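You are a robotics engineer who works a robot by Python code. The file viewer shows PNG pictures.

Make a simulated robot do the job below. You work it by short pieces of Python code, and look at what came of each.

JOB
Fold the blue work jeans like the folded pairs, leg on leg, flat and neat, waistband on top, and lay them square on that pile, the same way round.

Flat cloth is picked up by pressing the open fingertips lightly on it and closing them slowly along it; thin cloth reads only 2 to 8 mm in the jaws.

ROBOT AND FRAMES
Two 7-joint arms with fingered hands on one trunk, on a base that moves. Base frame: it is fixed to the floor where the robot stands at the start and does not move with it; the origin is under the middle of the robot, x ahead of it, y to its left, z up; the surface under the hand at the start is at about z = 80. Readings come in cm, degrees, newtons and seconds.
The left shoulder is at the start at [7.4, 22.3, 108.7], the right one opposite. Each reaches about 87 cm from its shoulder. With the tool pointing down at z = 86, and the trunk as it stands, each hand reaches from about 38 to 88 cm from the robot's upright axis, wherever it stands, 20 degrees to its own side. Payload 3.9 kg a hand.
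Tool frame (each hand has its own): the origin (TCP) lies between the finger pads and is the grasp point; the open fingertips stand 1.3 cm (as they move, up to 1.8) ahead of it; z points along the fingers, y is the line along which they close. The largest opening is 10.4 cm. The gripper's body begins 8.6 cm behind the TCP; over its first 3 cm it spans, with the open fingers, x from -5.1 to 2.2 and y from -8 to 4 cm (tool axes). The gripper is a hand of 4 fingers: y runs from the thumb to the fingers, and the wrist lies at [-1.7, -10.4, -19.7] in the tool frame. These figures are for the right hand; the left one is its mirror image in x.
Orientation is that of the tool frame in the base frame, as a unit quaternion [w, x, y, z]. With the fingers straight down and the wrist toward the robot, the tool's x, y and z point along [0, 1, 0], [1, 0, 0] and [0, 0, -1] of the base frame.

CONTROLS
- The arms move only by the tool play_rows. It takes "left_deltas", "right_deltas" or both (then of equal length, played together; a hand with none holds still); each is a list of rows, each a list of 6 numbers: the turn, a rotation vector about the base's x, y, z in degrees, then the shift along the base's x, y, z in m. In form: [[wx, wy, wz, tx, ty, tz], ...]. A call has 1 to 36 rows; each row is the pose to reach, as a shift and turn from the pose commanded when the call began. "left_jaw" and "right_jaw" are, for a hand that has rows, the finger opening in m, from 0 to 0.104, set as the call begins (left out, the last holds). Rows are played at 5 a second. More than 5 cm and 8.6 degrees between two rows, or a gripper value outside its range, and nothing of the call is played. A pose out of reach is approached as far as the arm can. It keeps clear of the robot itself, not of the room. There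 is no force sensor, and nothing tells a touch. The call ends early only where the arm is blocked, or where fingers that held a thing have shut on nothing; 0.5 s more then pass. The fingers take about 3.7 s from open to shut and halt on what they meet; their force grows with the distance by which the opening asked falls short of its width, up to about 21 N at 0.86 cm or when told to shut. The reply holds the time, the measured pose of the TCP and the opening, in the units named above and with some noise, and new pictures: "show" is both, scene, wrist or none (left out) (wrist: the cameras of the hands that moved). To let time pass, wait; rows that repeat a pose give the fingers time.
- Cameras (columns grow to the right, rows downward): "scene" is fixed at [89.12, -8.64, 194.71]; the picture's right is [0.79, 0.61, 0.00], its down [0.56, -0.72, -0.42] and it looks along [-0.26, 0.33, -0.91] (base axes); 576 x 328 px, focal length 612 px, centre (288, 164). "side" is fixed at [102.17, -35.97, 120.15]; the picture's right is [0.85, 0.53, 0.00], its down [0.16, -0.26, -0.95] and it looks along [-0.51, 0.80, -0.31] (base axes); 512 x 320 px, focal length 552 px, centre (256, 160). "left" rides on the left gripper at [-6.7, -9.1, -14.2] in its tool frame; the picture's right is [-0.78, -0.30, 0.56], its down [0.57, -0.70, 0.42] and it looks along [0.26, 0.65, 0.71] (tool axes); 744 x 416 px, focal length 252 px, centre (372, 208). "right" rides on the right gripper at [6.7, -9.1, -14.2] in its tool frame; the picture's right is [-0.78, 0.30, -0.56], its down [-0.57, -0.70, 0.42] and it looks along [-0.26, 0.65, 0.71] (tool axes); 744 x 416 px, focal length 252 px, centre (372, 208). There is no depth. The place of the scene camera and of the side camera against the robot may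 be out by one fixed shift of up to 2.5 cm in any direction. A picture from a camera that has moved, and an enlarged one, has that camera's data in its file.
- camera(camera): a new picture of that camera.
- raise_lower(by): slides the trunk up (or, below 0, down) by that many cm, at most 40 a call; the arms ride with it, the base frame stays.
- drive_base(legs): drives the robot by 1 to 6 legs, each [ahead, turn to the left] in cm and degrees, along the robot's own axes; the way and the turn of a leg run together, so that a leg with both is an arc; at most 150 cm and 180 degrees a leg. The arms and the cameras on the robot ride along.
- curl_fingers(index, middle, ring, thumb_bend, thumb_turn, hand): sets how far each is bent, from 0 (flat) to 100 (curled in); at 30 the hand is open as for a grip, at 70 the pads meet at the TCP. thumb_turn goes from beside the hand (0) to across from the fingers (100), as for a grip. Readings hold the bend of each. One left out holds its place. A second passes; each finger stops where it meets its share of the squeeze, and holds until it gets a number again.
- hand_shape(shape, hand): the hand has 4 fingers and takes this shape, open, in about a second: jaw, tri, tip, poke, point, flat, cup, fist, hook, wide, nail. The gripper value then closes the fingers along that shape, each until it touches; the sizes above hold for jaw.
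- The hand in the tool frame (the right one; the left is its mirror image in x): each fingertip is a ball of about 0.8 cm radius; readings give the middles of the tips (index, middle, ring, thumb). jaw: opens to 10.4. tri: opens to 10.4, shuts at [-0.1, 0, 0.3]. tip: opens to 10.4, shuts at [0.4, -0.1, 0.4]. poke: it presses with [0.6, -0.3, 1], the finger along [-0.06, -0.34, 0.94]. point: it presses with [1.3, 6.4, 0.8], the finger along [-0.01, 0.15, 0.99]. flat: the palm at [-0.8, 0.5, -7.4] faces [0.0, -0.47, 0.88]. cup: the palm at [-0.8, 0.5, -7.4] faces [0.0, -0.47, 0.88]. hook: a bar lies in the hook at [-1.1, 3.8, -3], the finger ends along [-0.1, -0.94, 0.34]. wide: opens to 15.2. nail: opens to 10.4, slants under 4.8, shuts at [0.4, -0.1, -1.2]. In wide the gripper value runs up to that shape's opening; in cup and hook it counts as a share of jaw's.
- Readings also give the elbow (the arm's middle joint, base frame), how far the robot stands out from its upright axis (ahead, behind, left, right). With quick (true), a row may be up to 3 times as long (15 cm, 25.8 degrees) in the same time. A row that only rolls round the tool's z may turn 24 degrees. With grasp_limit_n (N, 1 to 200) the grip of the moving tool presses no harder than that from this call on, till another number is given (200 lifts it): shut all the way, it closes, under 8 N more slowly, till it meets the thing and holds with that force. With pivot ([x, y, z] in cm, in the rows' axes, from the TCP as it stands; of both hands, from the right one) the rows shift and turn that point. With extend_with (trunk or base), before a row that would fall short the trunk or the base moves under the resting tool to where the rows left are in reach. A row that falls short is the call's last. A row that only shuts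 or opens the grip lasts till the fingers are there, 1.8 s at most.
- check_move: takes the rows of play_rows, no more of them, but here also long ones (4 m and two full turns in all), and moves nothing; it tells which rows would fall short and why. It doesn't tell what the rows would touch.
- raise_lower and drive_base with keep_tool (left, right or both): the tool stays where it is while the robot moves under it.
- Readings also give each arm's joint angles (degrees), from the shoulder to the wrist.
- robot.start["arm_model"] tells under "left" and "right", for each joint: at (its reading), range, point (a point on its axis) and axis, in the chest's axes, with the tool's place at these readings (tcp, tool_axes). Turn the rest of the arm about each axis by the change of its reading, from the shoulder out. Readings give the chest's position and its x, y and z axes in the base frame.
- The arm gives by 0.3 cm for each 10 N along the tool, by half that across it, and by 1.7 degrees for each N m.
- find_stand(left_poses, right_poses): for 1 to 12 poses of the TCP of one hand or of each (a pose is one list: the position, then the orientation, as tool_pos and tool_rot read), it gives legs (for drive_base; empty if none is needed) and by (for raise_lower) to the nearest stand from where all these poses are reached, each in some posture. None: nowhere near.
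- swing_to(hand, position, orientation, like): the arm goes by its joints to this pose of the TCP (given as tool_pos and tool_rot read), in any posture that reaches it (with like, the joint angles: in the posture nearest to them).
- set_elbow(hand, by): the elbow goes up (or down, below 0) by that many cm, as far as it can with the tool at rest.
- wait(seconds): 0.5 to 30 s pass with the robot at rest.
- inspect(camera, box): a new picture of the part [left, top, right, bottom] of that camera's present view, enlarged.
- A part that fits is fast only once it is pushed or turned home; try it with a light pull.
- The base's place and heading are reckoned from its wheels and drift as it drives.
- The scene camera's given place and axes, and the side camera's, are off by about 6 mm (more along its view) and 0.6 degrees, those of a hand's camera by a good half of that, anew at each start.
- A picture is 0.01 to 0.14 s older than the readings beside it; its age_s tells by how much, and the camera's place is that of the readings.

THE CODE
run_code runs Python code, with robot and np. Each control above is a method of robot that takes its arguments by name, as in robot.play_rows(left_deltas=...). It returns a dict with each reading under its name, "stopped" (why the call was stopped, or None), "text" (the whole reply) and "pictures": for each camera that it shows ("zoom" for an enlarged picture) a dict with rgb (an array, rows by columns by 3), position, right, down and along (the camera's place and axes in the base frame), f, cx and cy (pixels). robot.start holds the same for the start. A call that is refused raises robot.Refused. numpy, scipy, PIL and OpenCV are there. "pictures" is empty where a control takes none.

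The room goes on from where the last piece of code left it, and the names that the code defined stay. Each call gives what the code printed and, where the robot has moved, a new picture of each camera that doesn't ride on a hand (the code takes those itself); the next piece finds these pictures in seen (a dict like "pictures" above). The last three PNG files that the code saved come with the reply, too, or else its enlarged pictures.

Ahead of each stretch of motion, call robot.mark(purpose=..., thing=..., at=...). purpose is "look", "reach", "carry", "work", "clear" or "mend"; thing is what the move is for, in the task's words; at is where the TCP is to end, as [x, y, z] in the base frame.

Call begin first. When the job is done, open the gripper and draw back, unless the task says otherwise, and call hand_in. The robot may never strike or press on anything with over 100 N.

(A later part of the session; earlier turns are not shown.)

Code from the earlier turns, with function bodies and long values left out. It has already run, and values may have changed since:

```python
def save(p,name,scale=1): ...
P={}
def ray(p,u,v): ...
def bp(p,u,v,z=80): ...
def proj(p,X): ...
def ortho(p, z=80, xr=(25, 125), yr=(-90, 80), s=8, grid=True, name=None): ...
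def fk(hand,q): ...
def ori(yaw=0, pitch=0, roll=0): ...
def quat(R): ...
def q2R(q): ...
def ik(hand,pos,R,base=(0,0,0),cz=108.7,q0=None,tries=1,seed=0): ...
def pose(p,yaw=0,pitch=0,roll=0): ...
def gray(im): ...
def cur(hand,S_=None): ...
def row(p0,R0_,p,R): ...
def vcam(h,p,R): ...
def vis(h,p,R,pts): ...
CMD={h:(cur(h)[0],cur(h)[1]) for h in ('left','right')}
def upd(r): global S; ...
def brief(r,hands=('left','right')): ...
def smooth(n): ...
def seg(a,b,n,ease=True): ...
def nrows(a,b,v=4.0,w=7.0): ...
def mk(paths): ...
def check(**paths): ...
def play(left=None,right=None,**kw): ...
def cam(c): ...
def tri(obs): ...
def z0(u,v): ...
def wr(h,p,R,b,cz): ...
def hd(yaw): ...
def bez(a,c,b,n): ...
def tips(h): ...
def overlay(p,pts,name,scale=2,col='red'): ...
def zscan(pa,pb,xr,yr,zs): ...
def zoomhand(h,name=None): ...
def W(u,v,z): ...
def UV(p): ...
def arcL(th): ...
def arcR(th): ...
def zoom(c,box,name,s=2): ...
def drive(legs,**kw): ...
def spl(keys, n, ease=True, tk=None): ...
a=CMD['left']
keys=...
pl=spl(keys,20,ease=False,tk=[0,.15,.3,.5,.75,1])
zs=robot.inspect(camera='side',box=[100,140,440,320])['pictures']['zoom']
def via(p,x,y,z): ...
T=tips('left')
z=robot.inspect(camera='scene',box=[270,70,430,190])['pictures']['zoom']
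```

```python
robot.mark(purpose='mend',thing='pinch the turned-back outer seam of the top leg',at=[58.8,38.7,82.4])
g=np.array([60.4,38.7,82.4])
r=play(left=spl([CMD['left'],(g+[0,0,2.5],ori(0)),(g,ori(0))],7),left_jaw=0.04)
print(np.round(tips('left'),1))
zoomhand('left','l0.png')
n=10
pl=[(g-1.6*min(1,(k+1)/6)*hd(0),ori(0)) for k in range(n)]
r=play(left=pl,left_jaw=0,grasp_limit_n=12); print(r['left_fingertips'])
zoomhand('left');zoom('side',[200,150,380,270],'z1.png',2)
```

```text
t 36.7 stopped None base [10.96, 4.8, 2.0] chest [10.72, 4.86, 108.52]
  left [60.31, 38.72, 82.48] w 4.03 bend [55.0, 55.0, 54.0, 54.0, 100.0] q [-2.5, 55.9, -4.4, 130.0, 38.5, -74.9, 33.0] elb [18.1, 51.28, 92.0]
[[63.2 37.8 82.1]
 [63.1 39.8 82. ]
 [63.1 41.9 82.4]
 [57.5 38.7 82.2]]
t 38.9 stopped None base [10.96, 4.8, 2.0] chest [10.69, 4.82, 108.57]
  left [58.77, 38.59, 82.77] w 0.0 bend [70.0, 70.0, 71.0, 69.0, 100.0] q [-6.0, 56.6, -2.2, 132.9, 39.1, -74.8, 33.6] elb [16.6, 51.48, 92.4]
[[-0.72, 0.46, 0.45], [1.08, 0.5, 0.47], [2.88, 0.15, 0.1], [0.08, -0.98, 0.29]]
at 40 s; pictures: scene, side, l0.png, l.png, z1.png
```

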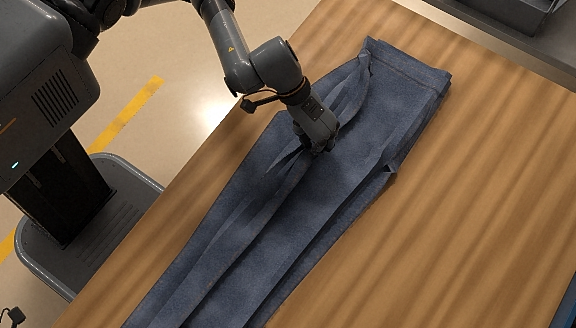

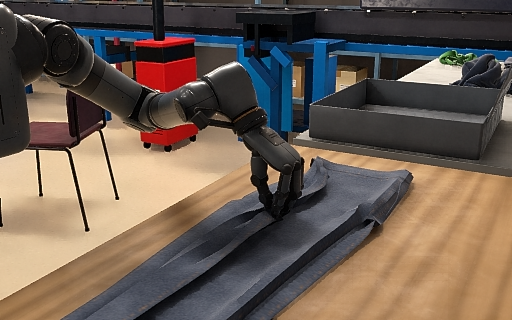

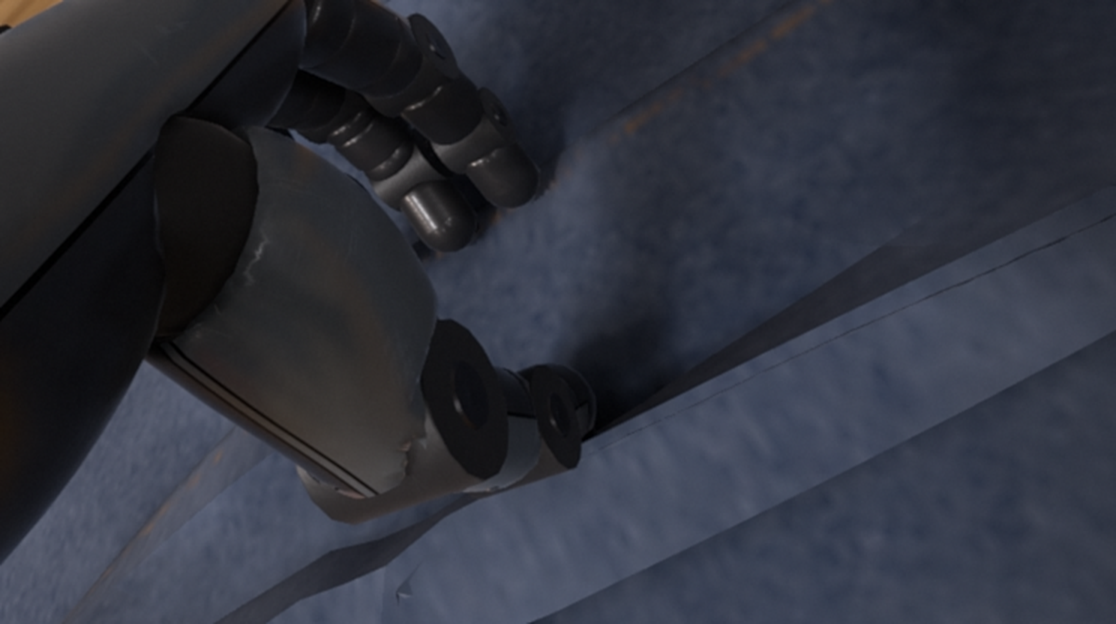

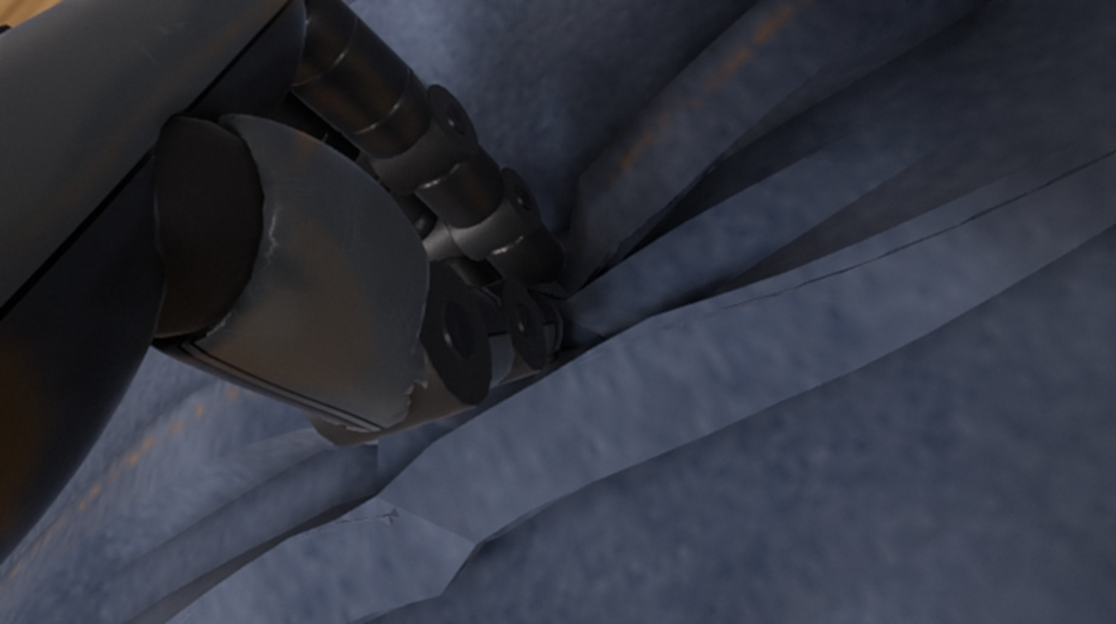

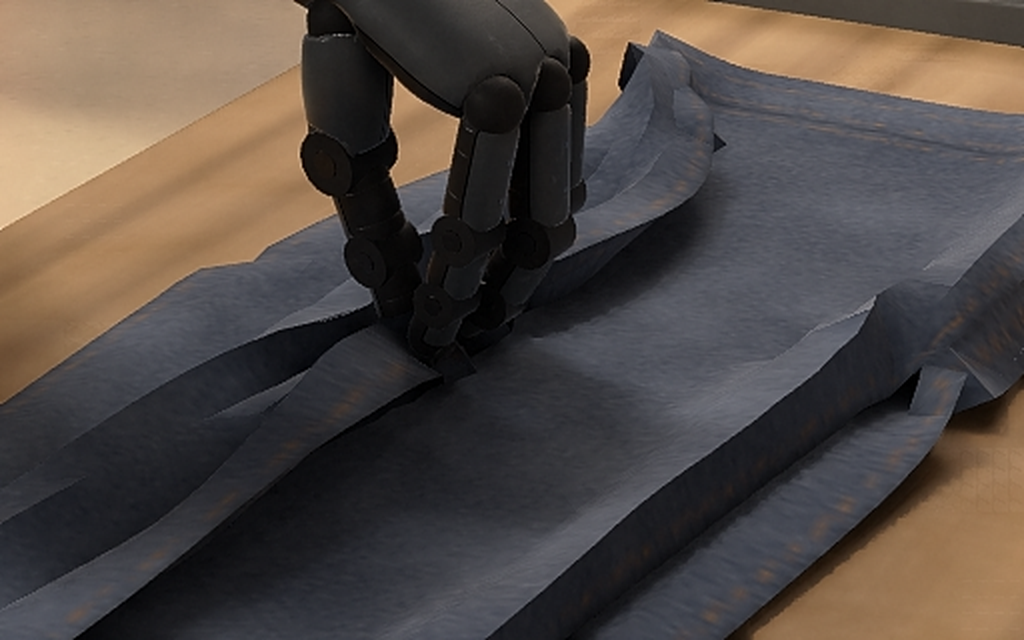

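```python
robot.mark(purpose='mend',thing='lift the outer seam of the top leg',at=[57.5,38.7,89])
r=play(left=seg(CMD['left'],(np.array([57.5,38.7,89.]),ori(0)),7)); print(r['left_fingertips'])
zoomhand('left');zoom('side',[150,120,420,290],'z1.png',2.5)
```

```text
t 41.5 stopped None base [10.96, 4.8, 2.0] chest [10.73, 4.88, 108.56]
  left [57.41, 38.73, 89.05] w 0.0 bend [71.0, 71.0, 71.0, 72.0, 100.0] q [-3.9, 59.3, 6.6, 137.9, 48.2, -83.4, 34.4] elb [17.51, 52.5, 94.01]
[[-0.76, 0.4, 0.35], [1.1, 0.31, 0.29], [3.0, 0.23, -0.02], [0.11, -0.5, 0.1]]
at 41 s; pictures: scene, side, l.png, z1.png
```

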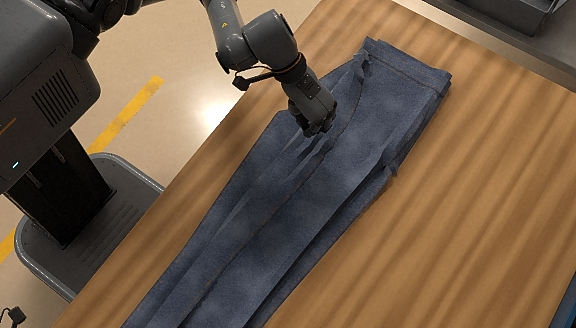

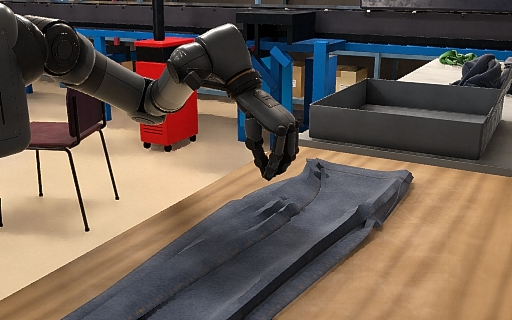

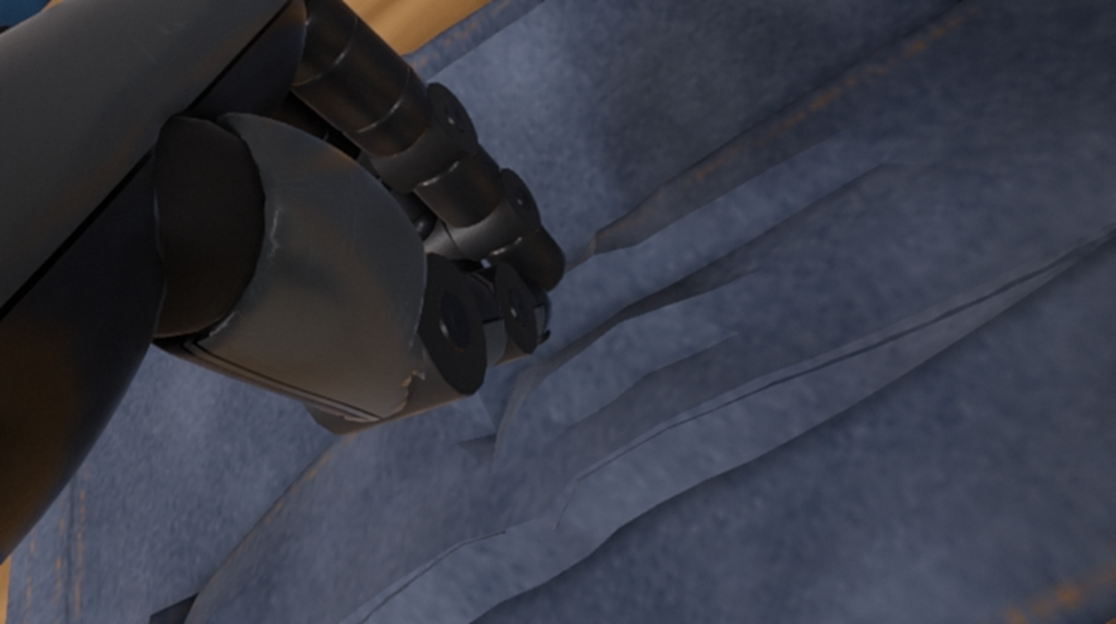

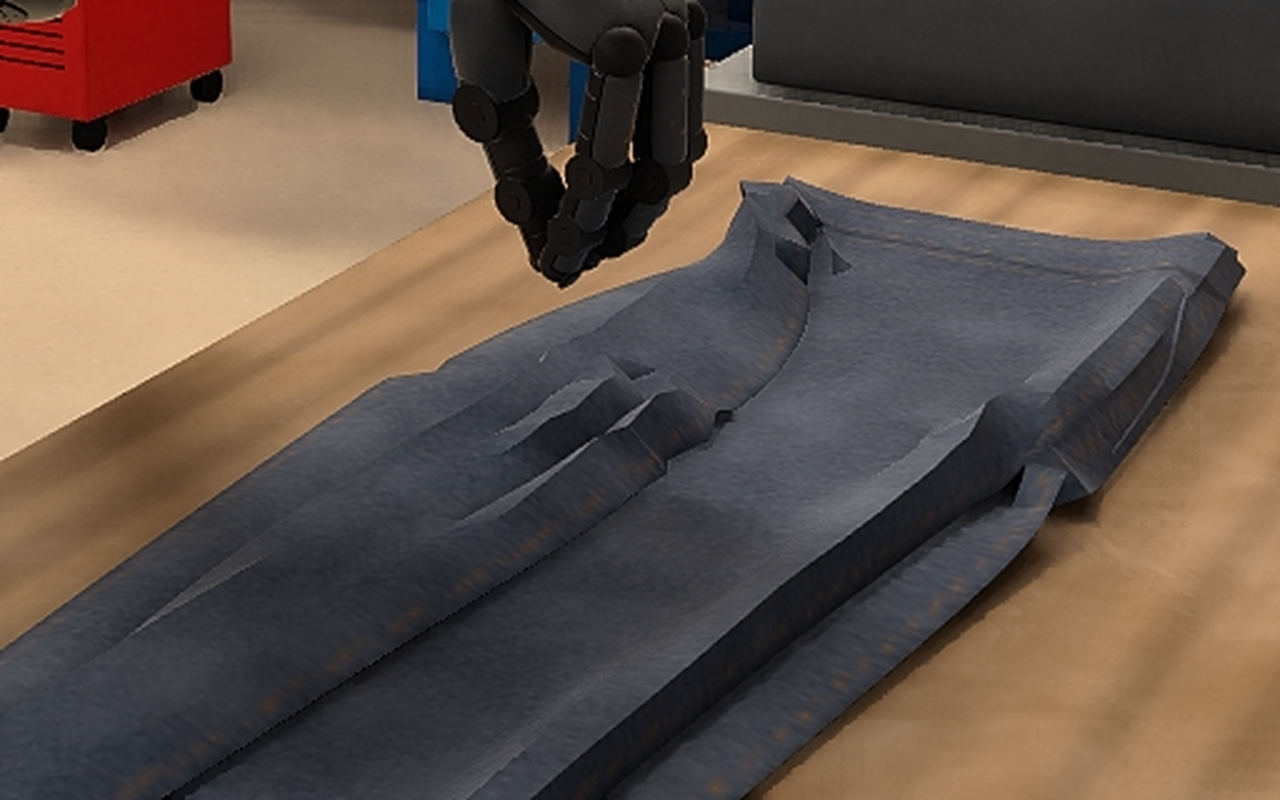

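```python
ortho(cam('left'),z=82,xr=(44,76),yr=(20,66),s=28,name='o1.png')
zs=zoom('side',[230,180,330,242],'z1.png',2.5)
zc=zoom('scene',[270,110,370,180],'z2.png',2)
print(P['left']['position'])
```

```text
[ 48.39  32.04 103.33]
at 41 s; pictures: o1.png, z1.png, z2.png
```

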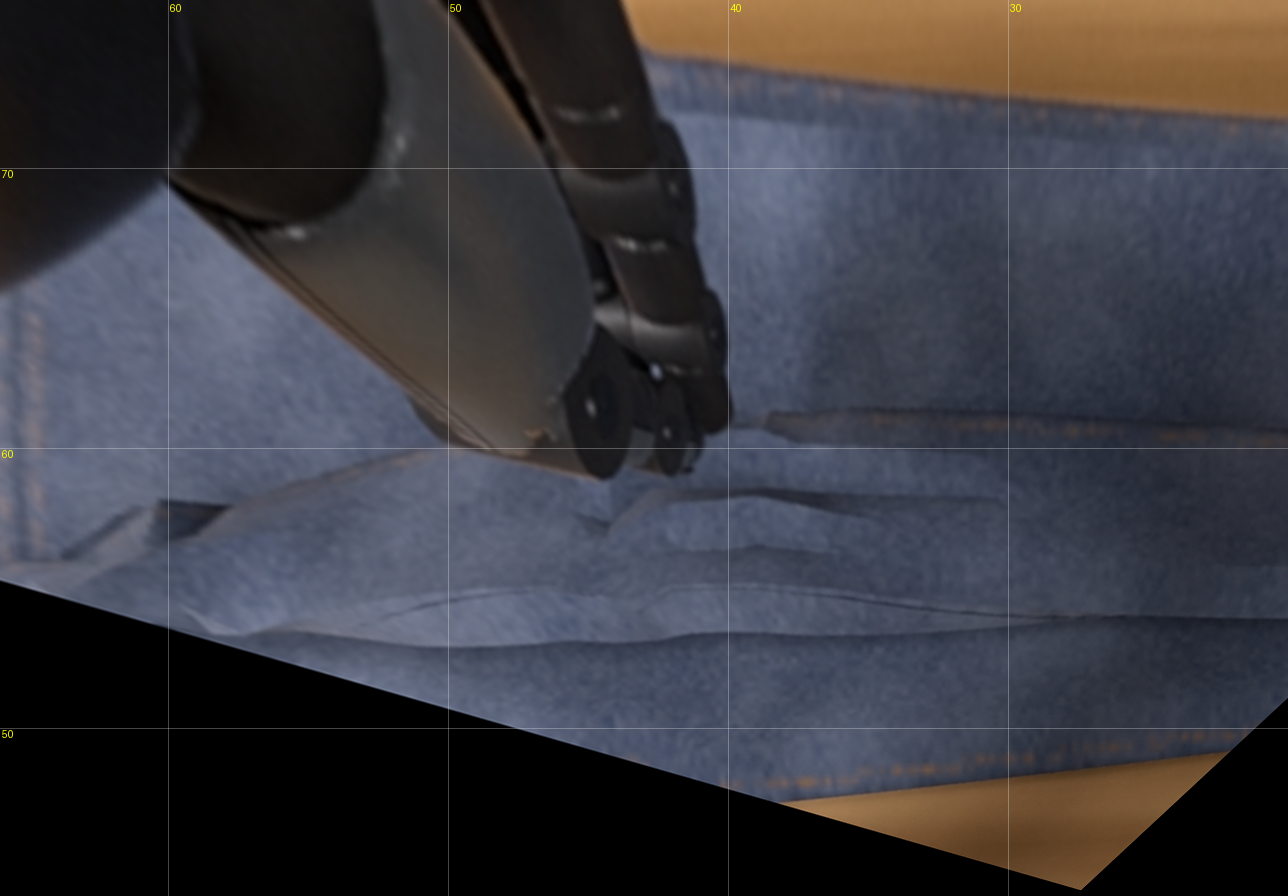

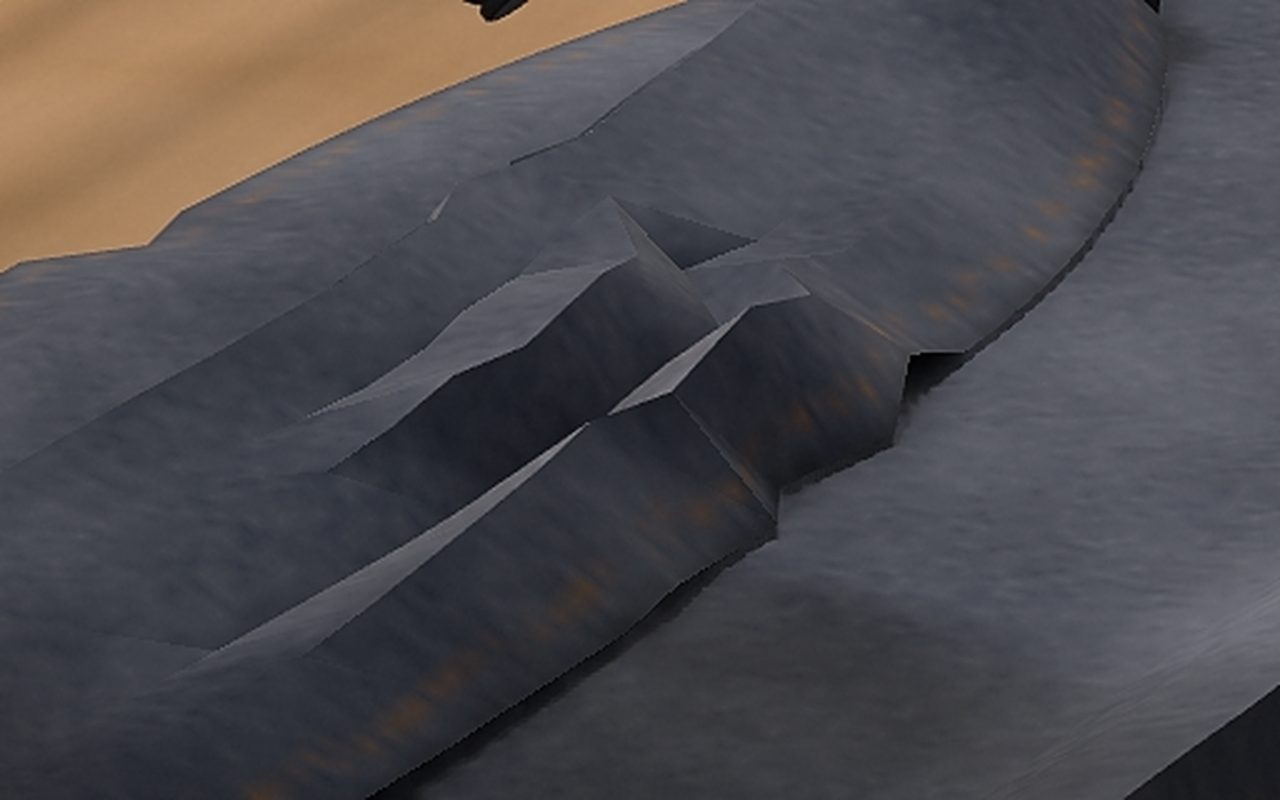

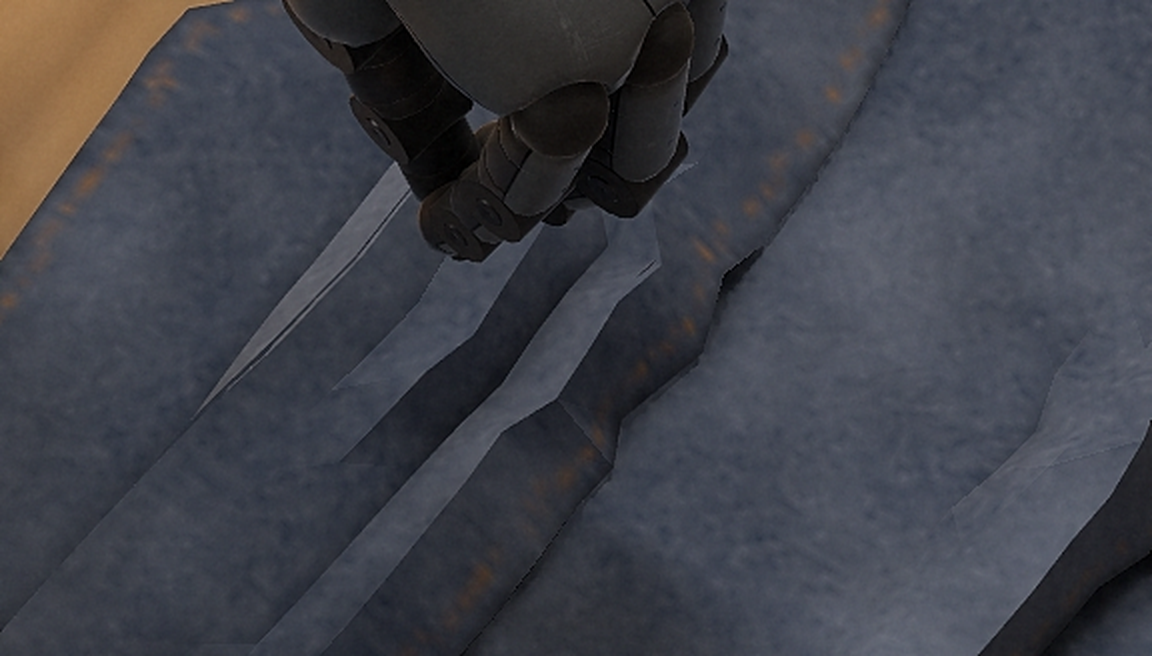

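```python
robot.mark(purpose='mend',thing='make elbow room to sweep the turned-back seam flat',at=[57.4,38.7,89])
keepR=CMD['right']
r=drive([[-9,0]],keep_tool='both')
print(keepR[0],CMD['right'][0])
def tcp_for_tip(tip,R,local): return np.array(tip,float)-R@np.array(local,float)
Rs=ori(0,-15); loc=[0,4.85,0.4]
s0=tcp_for_tip([63.6,40,81.72],Rs,loc); s1=tcp_for_tip([45.5,40,81.6],Rs,loc); print(s0,s1)
check(left=[(s0+[0,0,4],Rs),(s0,Rs),((s0+s1)/2,Rs),(s1,Rs)])
```

```text
t 43.8 stopped None base [1.25, 4.49, 1.9] chest [1.68, 4.58, 108.53]
  left [57.3, 38.72, 89.09] w 0.0 bend [70.0, 71.0, 71.0, 71.0, 100.0] q [16.1, 59.2, -7.8, 120.4, 48.0, -81.0, 32.8] elb [16.51, 51.49, 95.11]
  right [58.39, -25.94, 84.67] w 0.0 bend [70.0, 71.0, 72.0, 68.0, 100.0] q [-9.1, 65.1, 6.9, 117.3, -137.1, 40.6, -153.0] elb [9.9, -43.89, 96.49]
[ 58.52917716 -26.00645751  84.6       ] [ 58.39 -25.94  84.67]
[59.01878736 40.         83.3616427 ] [40.91878736 40.         83.2416427 ]
every row is in reach
left fingertips at the last pose, as now bent (base frame): [[41.2, 39.3, 82.8], [41.1, 41.1, 82.8], [41.3, 43.0, 83.1], [40.2, 40.1, 83.2]]
at 44 s; pictures: scene, side
```

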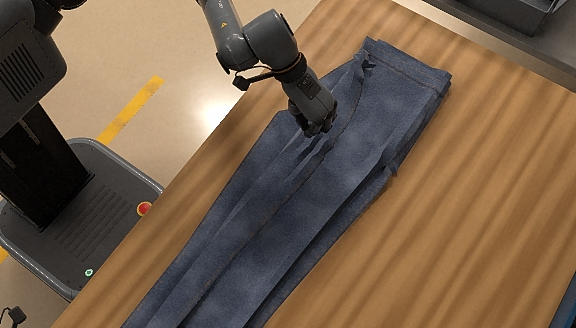

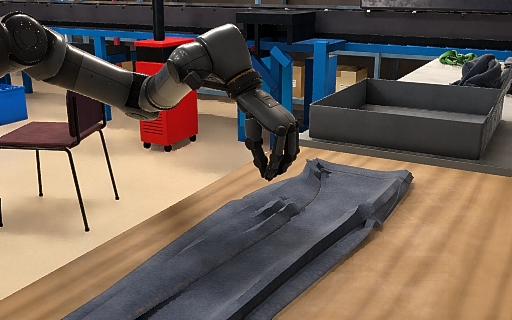

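```python
robot.mark(purpose='mend',thing='sweep the turned-back outer seam flat',at=s1.tolist())
pl=spl([CMD['left'],(s0+[0.3,0,4.0],ori(0,-11)),(s0,Rs)],14,tk=[0,.6,1])
r=play(left=pl,left_jaw=0.08,grasp_limit_n=200); print(np.round(tips('left'),2))
zoomhand('left','l0.png')
sm=s0+[-9.5,0,-0.03]
r=play(left=seg(CMD['left'],(sm,Rs),10)); print(np.round(tips('left'),2))
zoomhand('left');zoom('side',[150,150,380,290],'z1.png',2.5)
```

```text
t 47.0 stopped None base [1.27, 4.49, 1.9] chest [1.71, 4.58, 108.53]
  left [59.07, 39.97, 83.4] w 7.94 bend [39.0, 40.0, 39.0, 40.0, 99.0] q [27.2, 56.1, -18.3, 104.0, 53.3, -87.0, 27.9] elb [21.09, 49.8, 95.49]
[[63.53 38.87 81.74]
 [63.55 41.09 81.8 ]
 [63.57 43.36 82.02]
 [54.29 40.09 84.31]]
t 49.5 stopped None base [1.27, 4.49, 1.9] chest [1.73, 4.57, 108.53]
  left [49.56, 40.02, 83.39] w 7.88 bend [39.0, 39.0, 39.0, 40.0, 99.0] q [6.2, 61.9, -4.9, 124.6, 55.2, -87.9, 32.4] elb [12.4, 52.5, 95.1]
[[54.02 38.93 81.75]
 [54.1  41.15 81.78]
 [54.18 43.44 82.12]
 [44.78 40.13 84.28]]
at 50 s; pictures: scene, side, l0.png, l.png, z1.png
```

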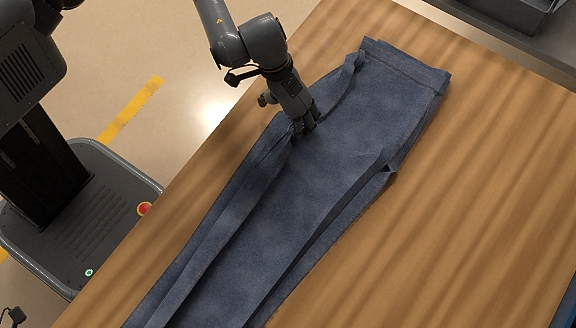

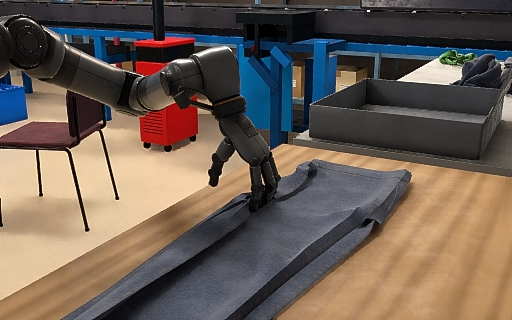

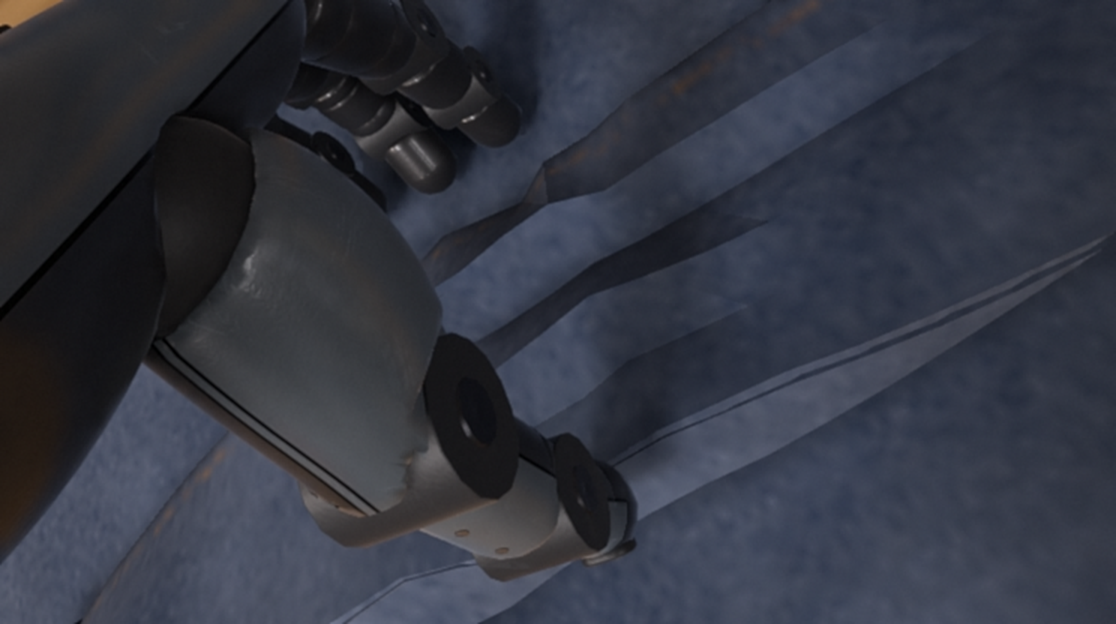

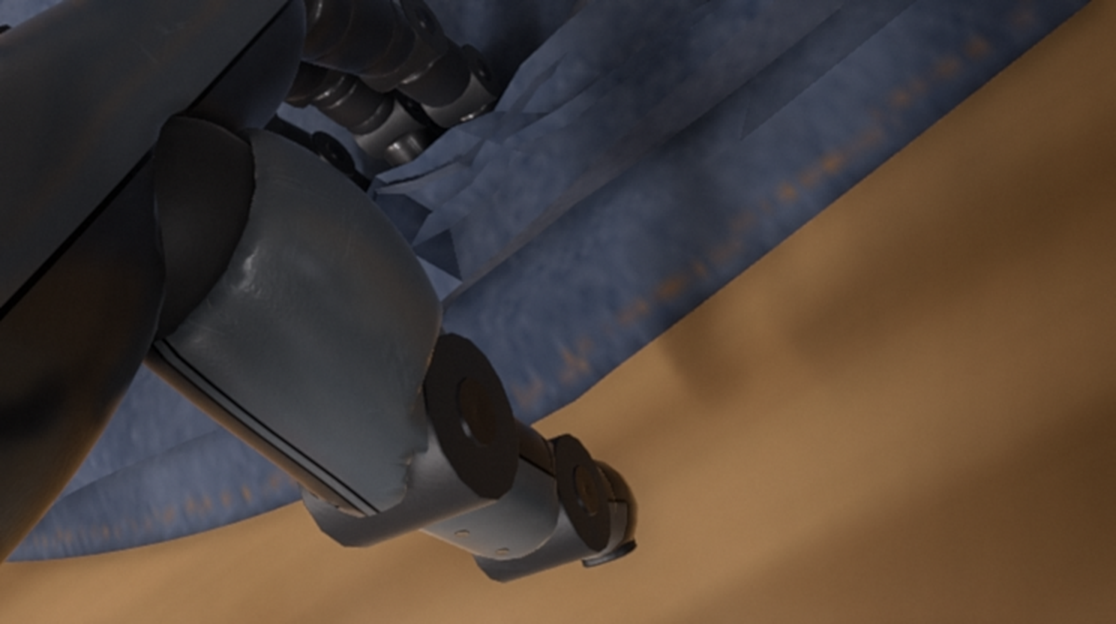

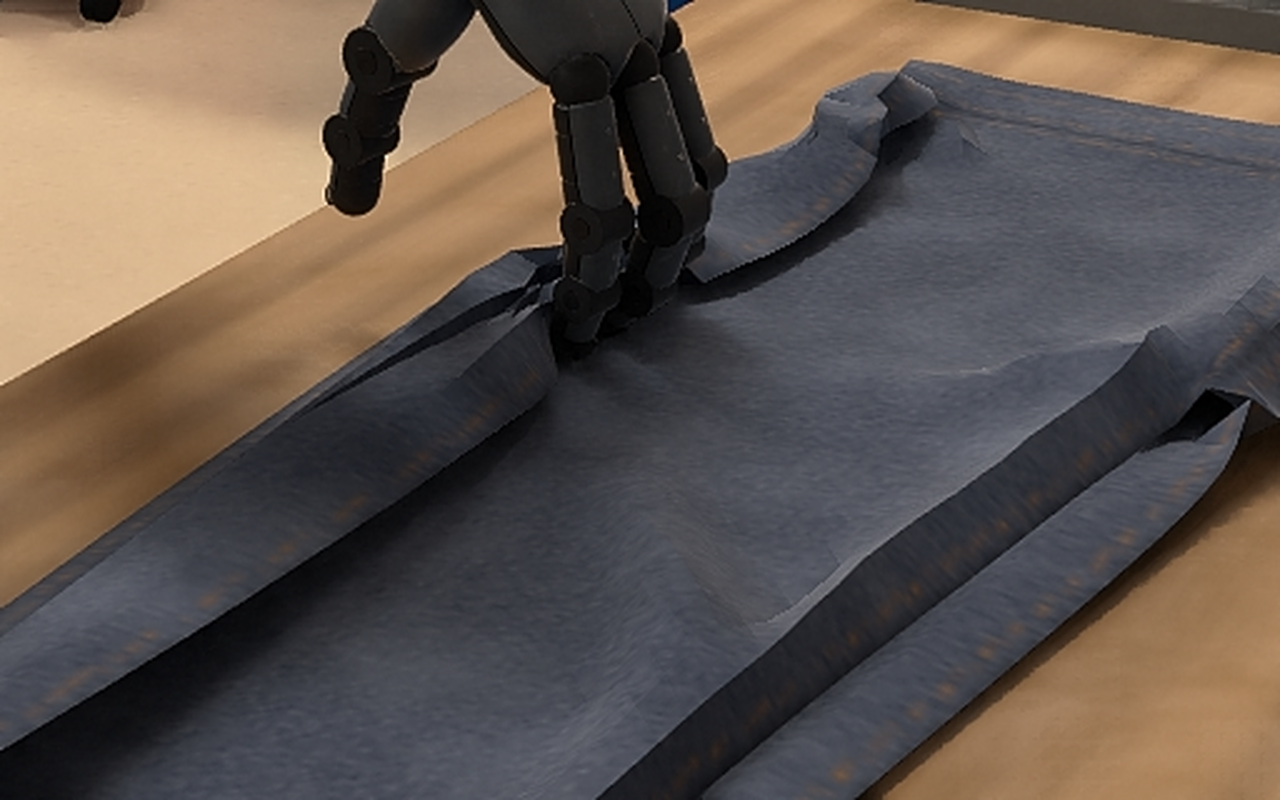

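```python
pl=spl([CMD['left'],(sm+[-2,0,0.25],Rs),(sm+[-6,0,0.25],Rs),(sm+[-10,0,0.1],Rs)],10,tk=[0,.2,.6,1])
t=check(left=pl)
r=play(left=pl); print(np.round(tips('left'),2))
save(cam('left'),'l.png',1.5);zoom('side',[100,140,440,320],'z1.png',2.5);ortho(cam('scene'),z=82,xr=(38,85),yr=(-12,80),s=15,name='o1.png')
```

```text
every row is in reach
left fingertips at the last pose, as now bent (base frame): [[44.0, 38.9, 81.8], [44.1, 41.1, 81.8], [44.1, 43.4, 82.1], [34.7, 40.0, 84.4]]
t 52.0 stopped None base [1.27, 4.49, 1.9] chest [1.73, 4.59, 108.53]
  left [39.54, 40.08, 83.47] w 7.94 bend [39.0, 39.0, 39.0, 40.0, 99.0] q [-18.4, 59.2, 12.7, 142.4, 54.4, -89.2, 31.6] elb [2.51, 52.01, 94.6]
[[44.   39.   81.82]
 [44.07 41.22 81.86]
 [44.14 43.51 82.2 ]
 [34.76 40.18 84.37]]
at 52 s; pictures: scene, side, l.png, z1.png, o1.png
```

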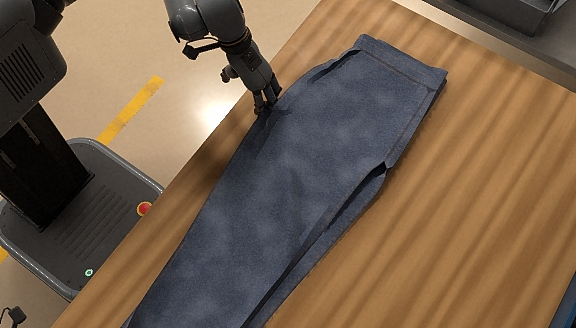

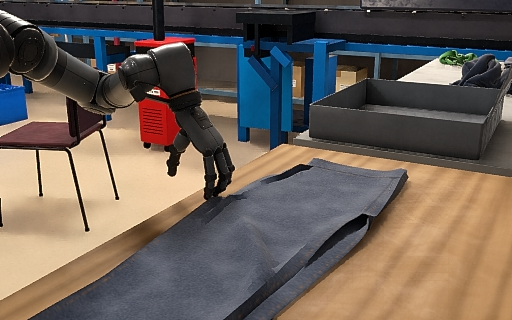

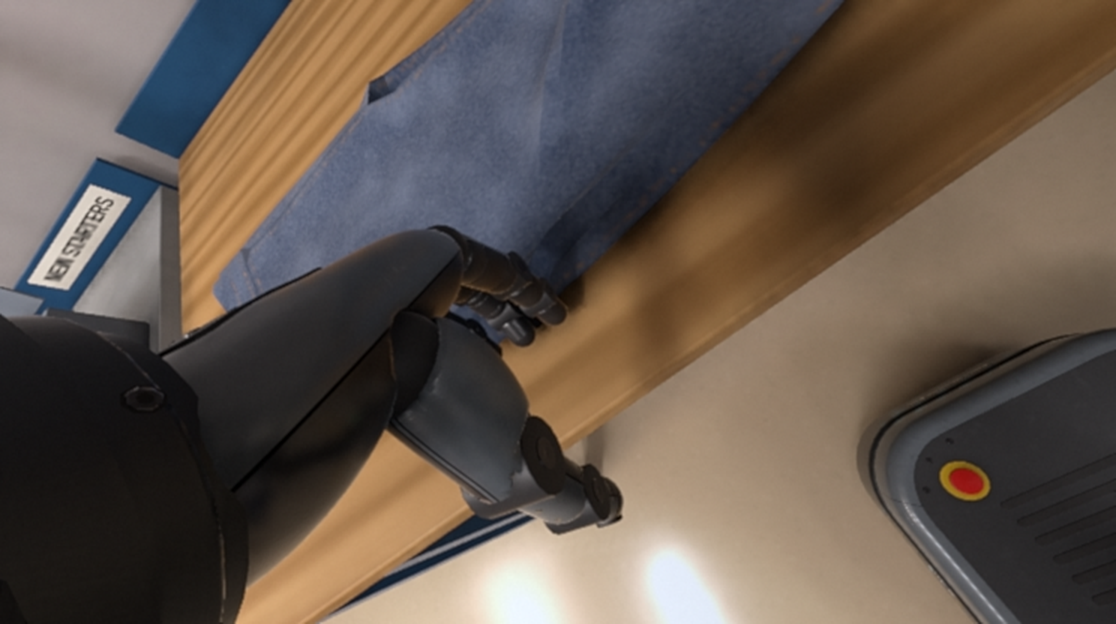

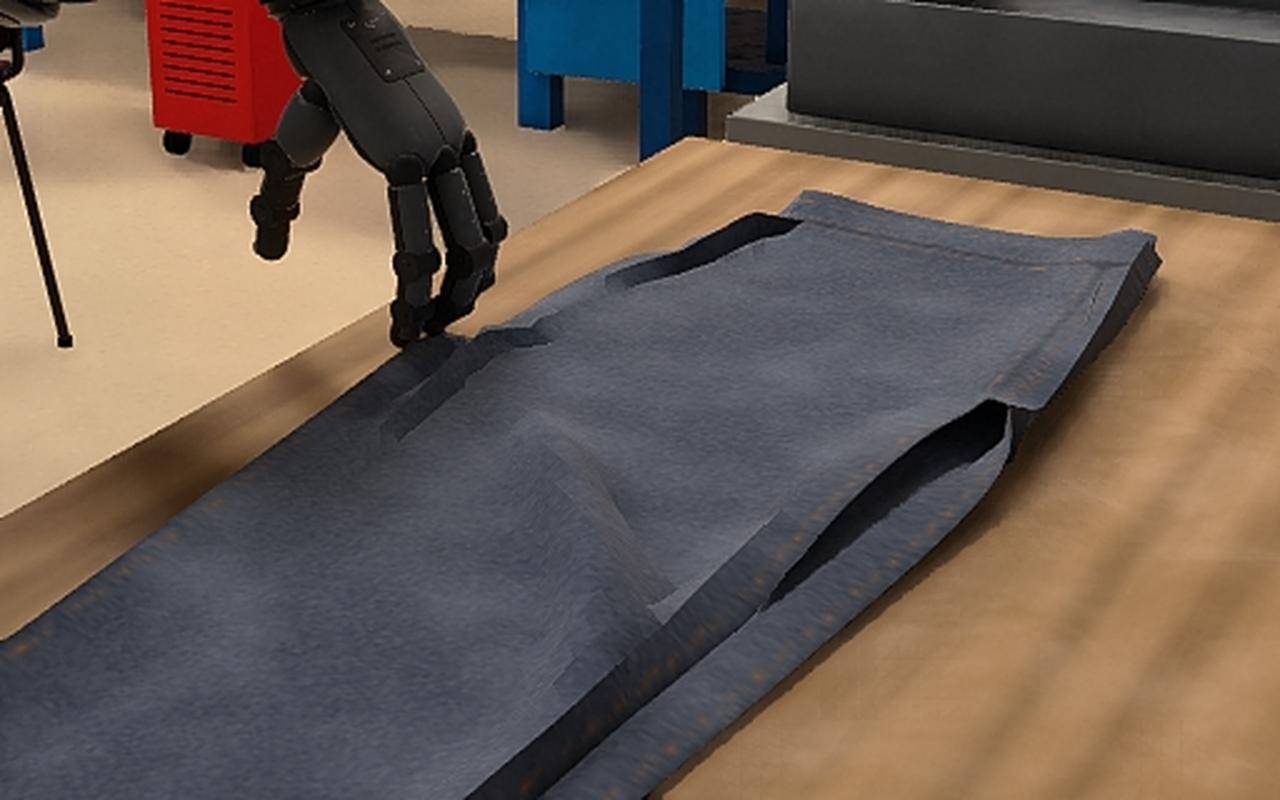

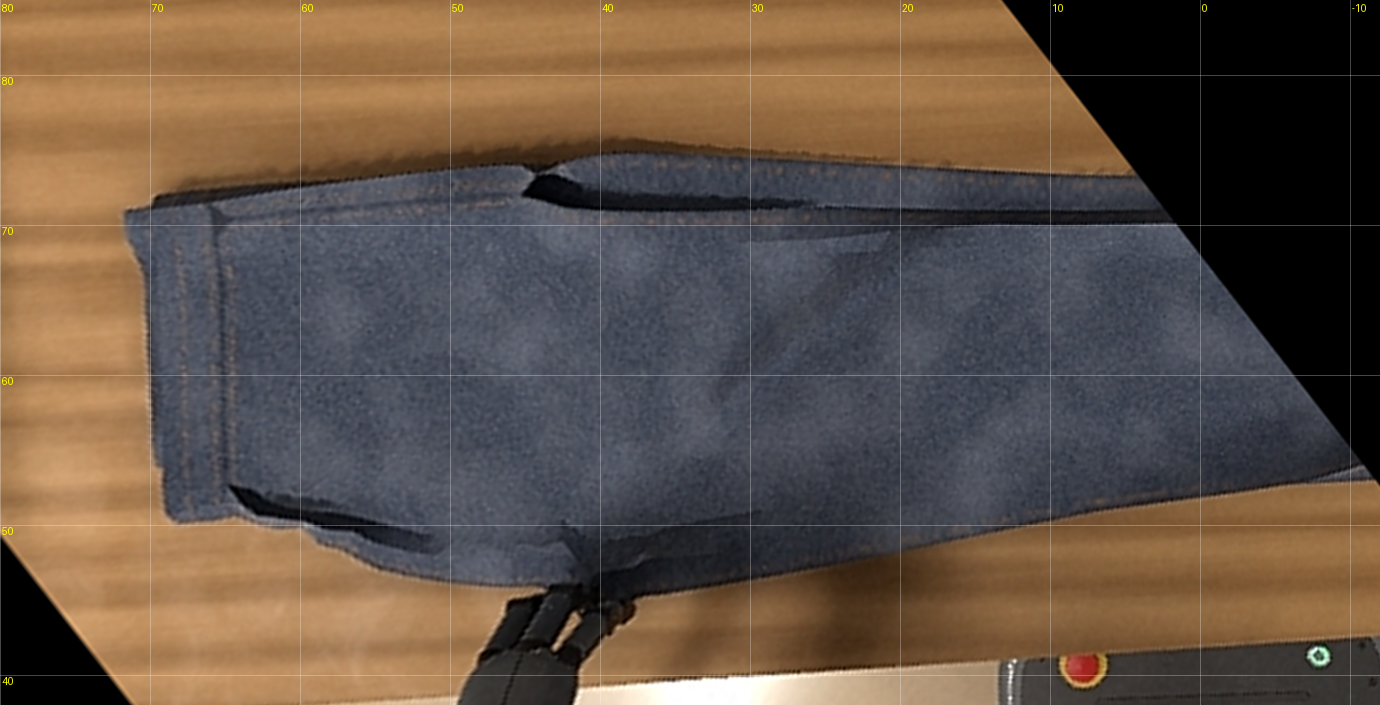

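```python
save(cam('right'),'r.png',2)
zoom('side',[130,225,330,320],'z1.png',2.5)
zoom('scene',[310,30,400,100],'z2.png',2)
```

```text
at 52 s; pictures: r.png, z1.png, z2.png
```

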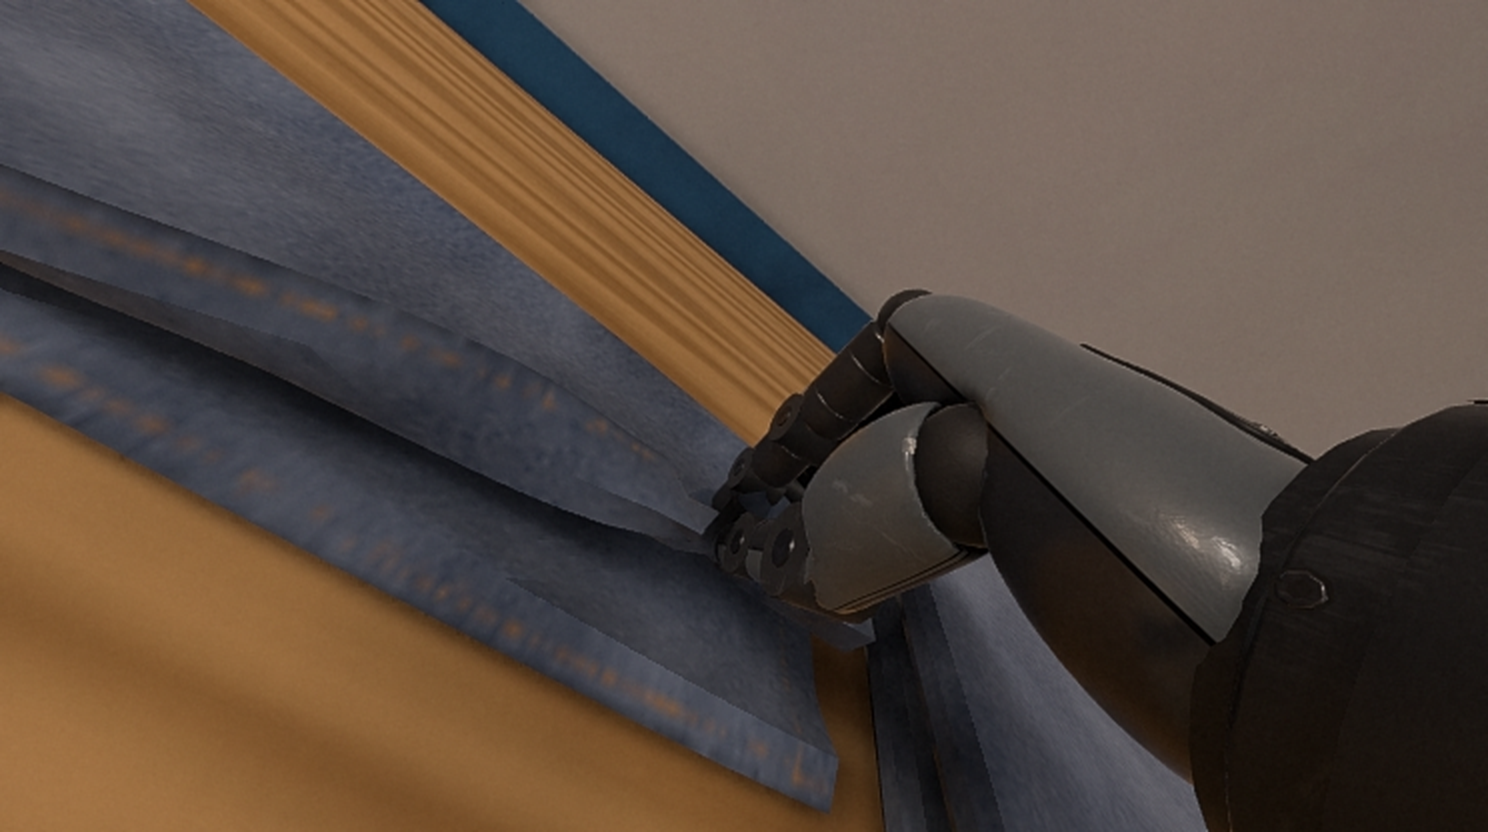

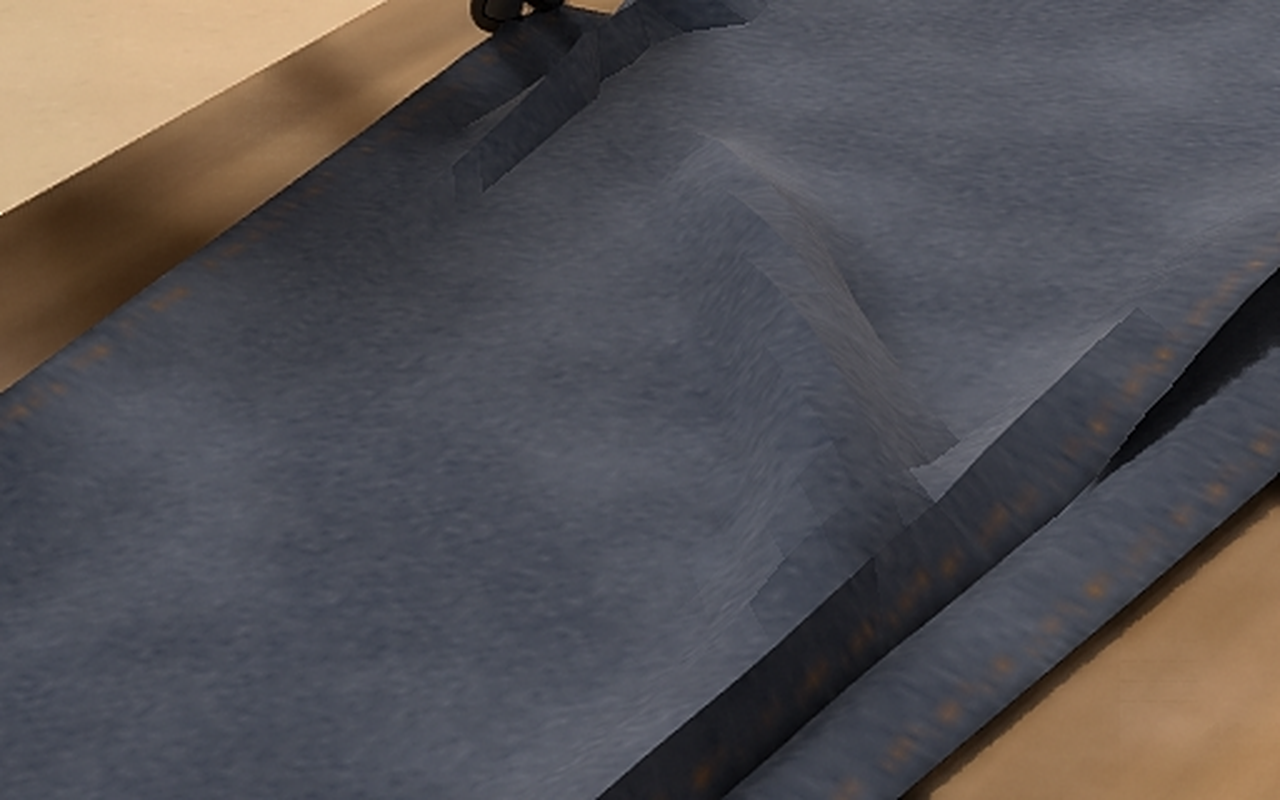

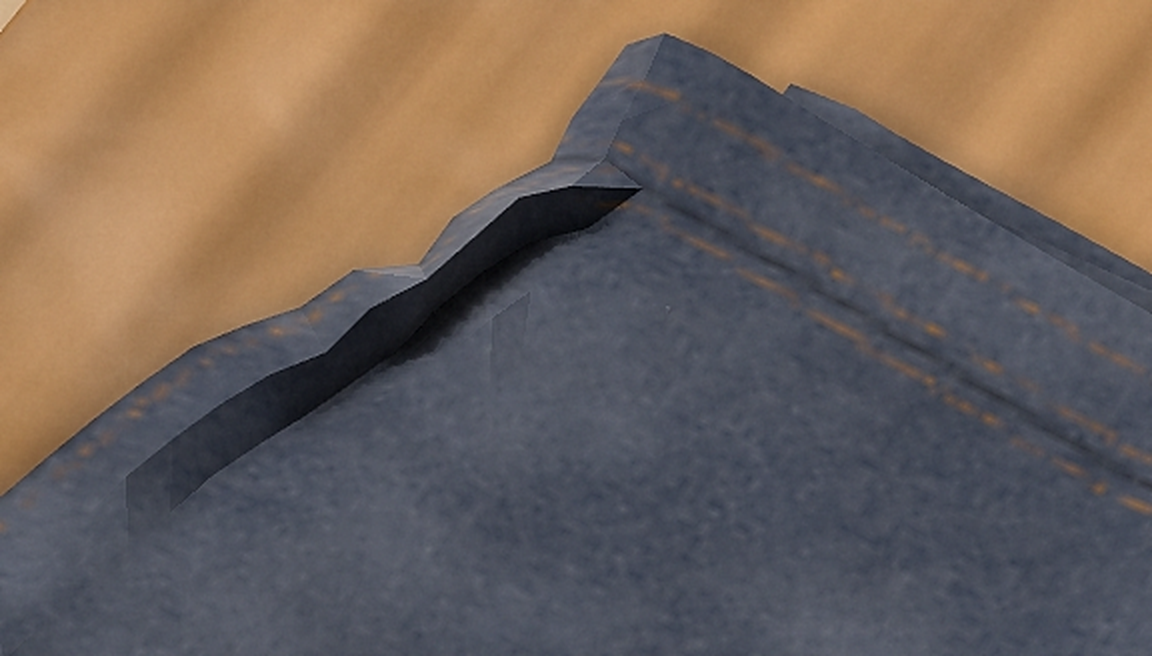

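```python
robot.mark(purpose='clear',thing='hem of the top leg',at=[60,-25,90])
a=CMD['right']
pr=spl([a,(a[0]+[0.9,0,0.1],ori(4,21)),(a[0]+[1.4,0,1.5],ori(4,13)),(np.array([60,-25.5,90.5]),ori(2,0))],16,ease=False,tk=[0,.25,.5,1])
a=CMD['left']
pl=spl([a,(a[0]+[0,0,3.5],a[1]),(np.array([53,38,91.]),ori(0,-8)),(np.array([69,35.5,88.5]),ori(0,0))],16,tk=[0,.2,.6,1])
t=check(left=pl,right=pr)
r=play(left=pl,right=pr,right_jaw=0.06,left_jaw=0.06)
save(cam('right'),'r.png',2);save(cam('left'),'l.png',2);ortho(cam('scene'),z=82,xr=(38,85),yr=(-12,80),s=15,name='o1.png')
```

```text
every row is in reach
left fingertips at the last pose, as now bent (base frame): [[73.7, 34.4, 88.1], [73.8, 36.6, 88.1], [73.8, 38.9, 88.4], [64.1, 35.5, 88.2]]
right fingertips at the last pose, as now bent (base frame): [[60.2, -24.8, 90.1], [60.4, -26.6, 90.1], [60.1, -28.4, 90.4], [58.9, -25.6, 90.2]]
t 55.7 stopped None base [1.27, 4.49, 1.9] chest [1.69, 4.57, 108.52]
  left [69.04, 35.49, 88.5] w 6.02 bend [47.0, 47.0, 47.0, 47.0, 99.0] q [41.0, 51.7, -27.2, 94.9, 45.9, -75.4, 31.5] elb [26.7, 47.19, 97.41]
  right [59.97, -25.44, 90.54] w 6.05 bend [47.0, 47.0, 47.0, 47.0, 99.0] q [23.6, 73.9, -9.3, 102.5, -114.8, 71.6, -157.1] elb [20.4, -44.0, 102.6]
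at 56 s; pictures: scene, side, r.png, l.png, o1.png
```

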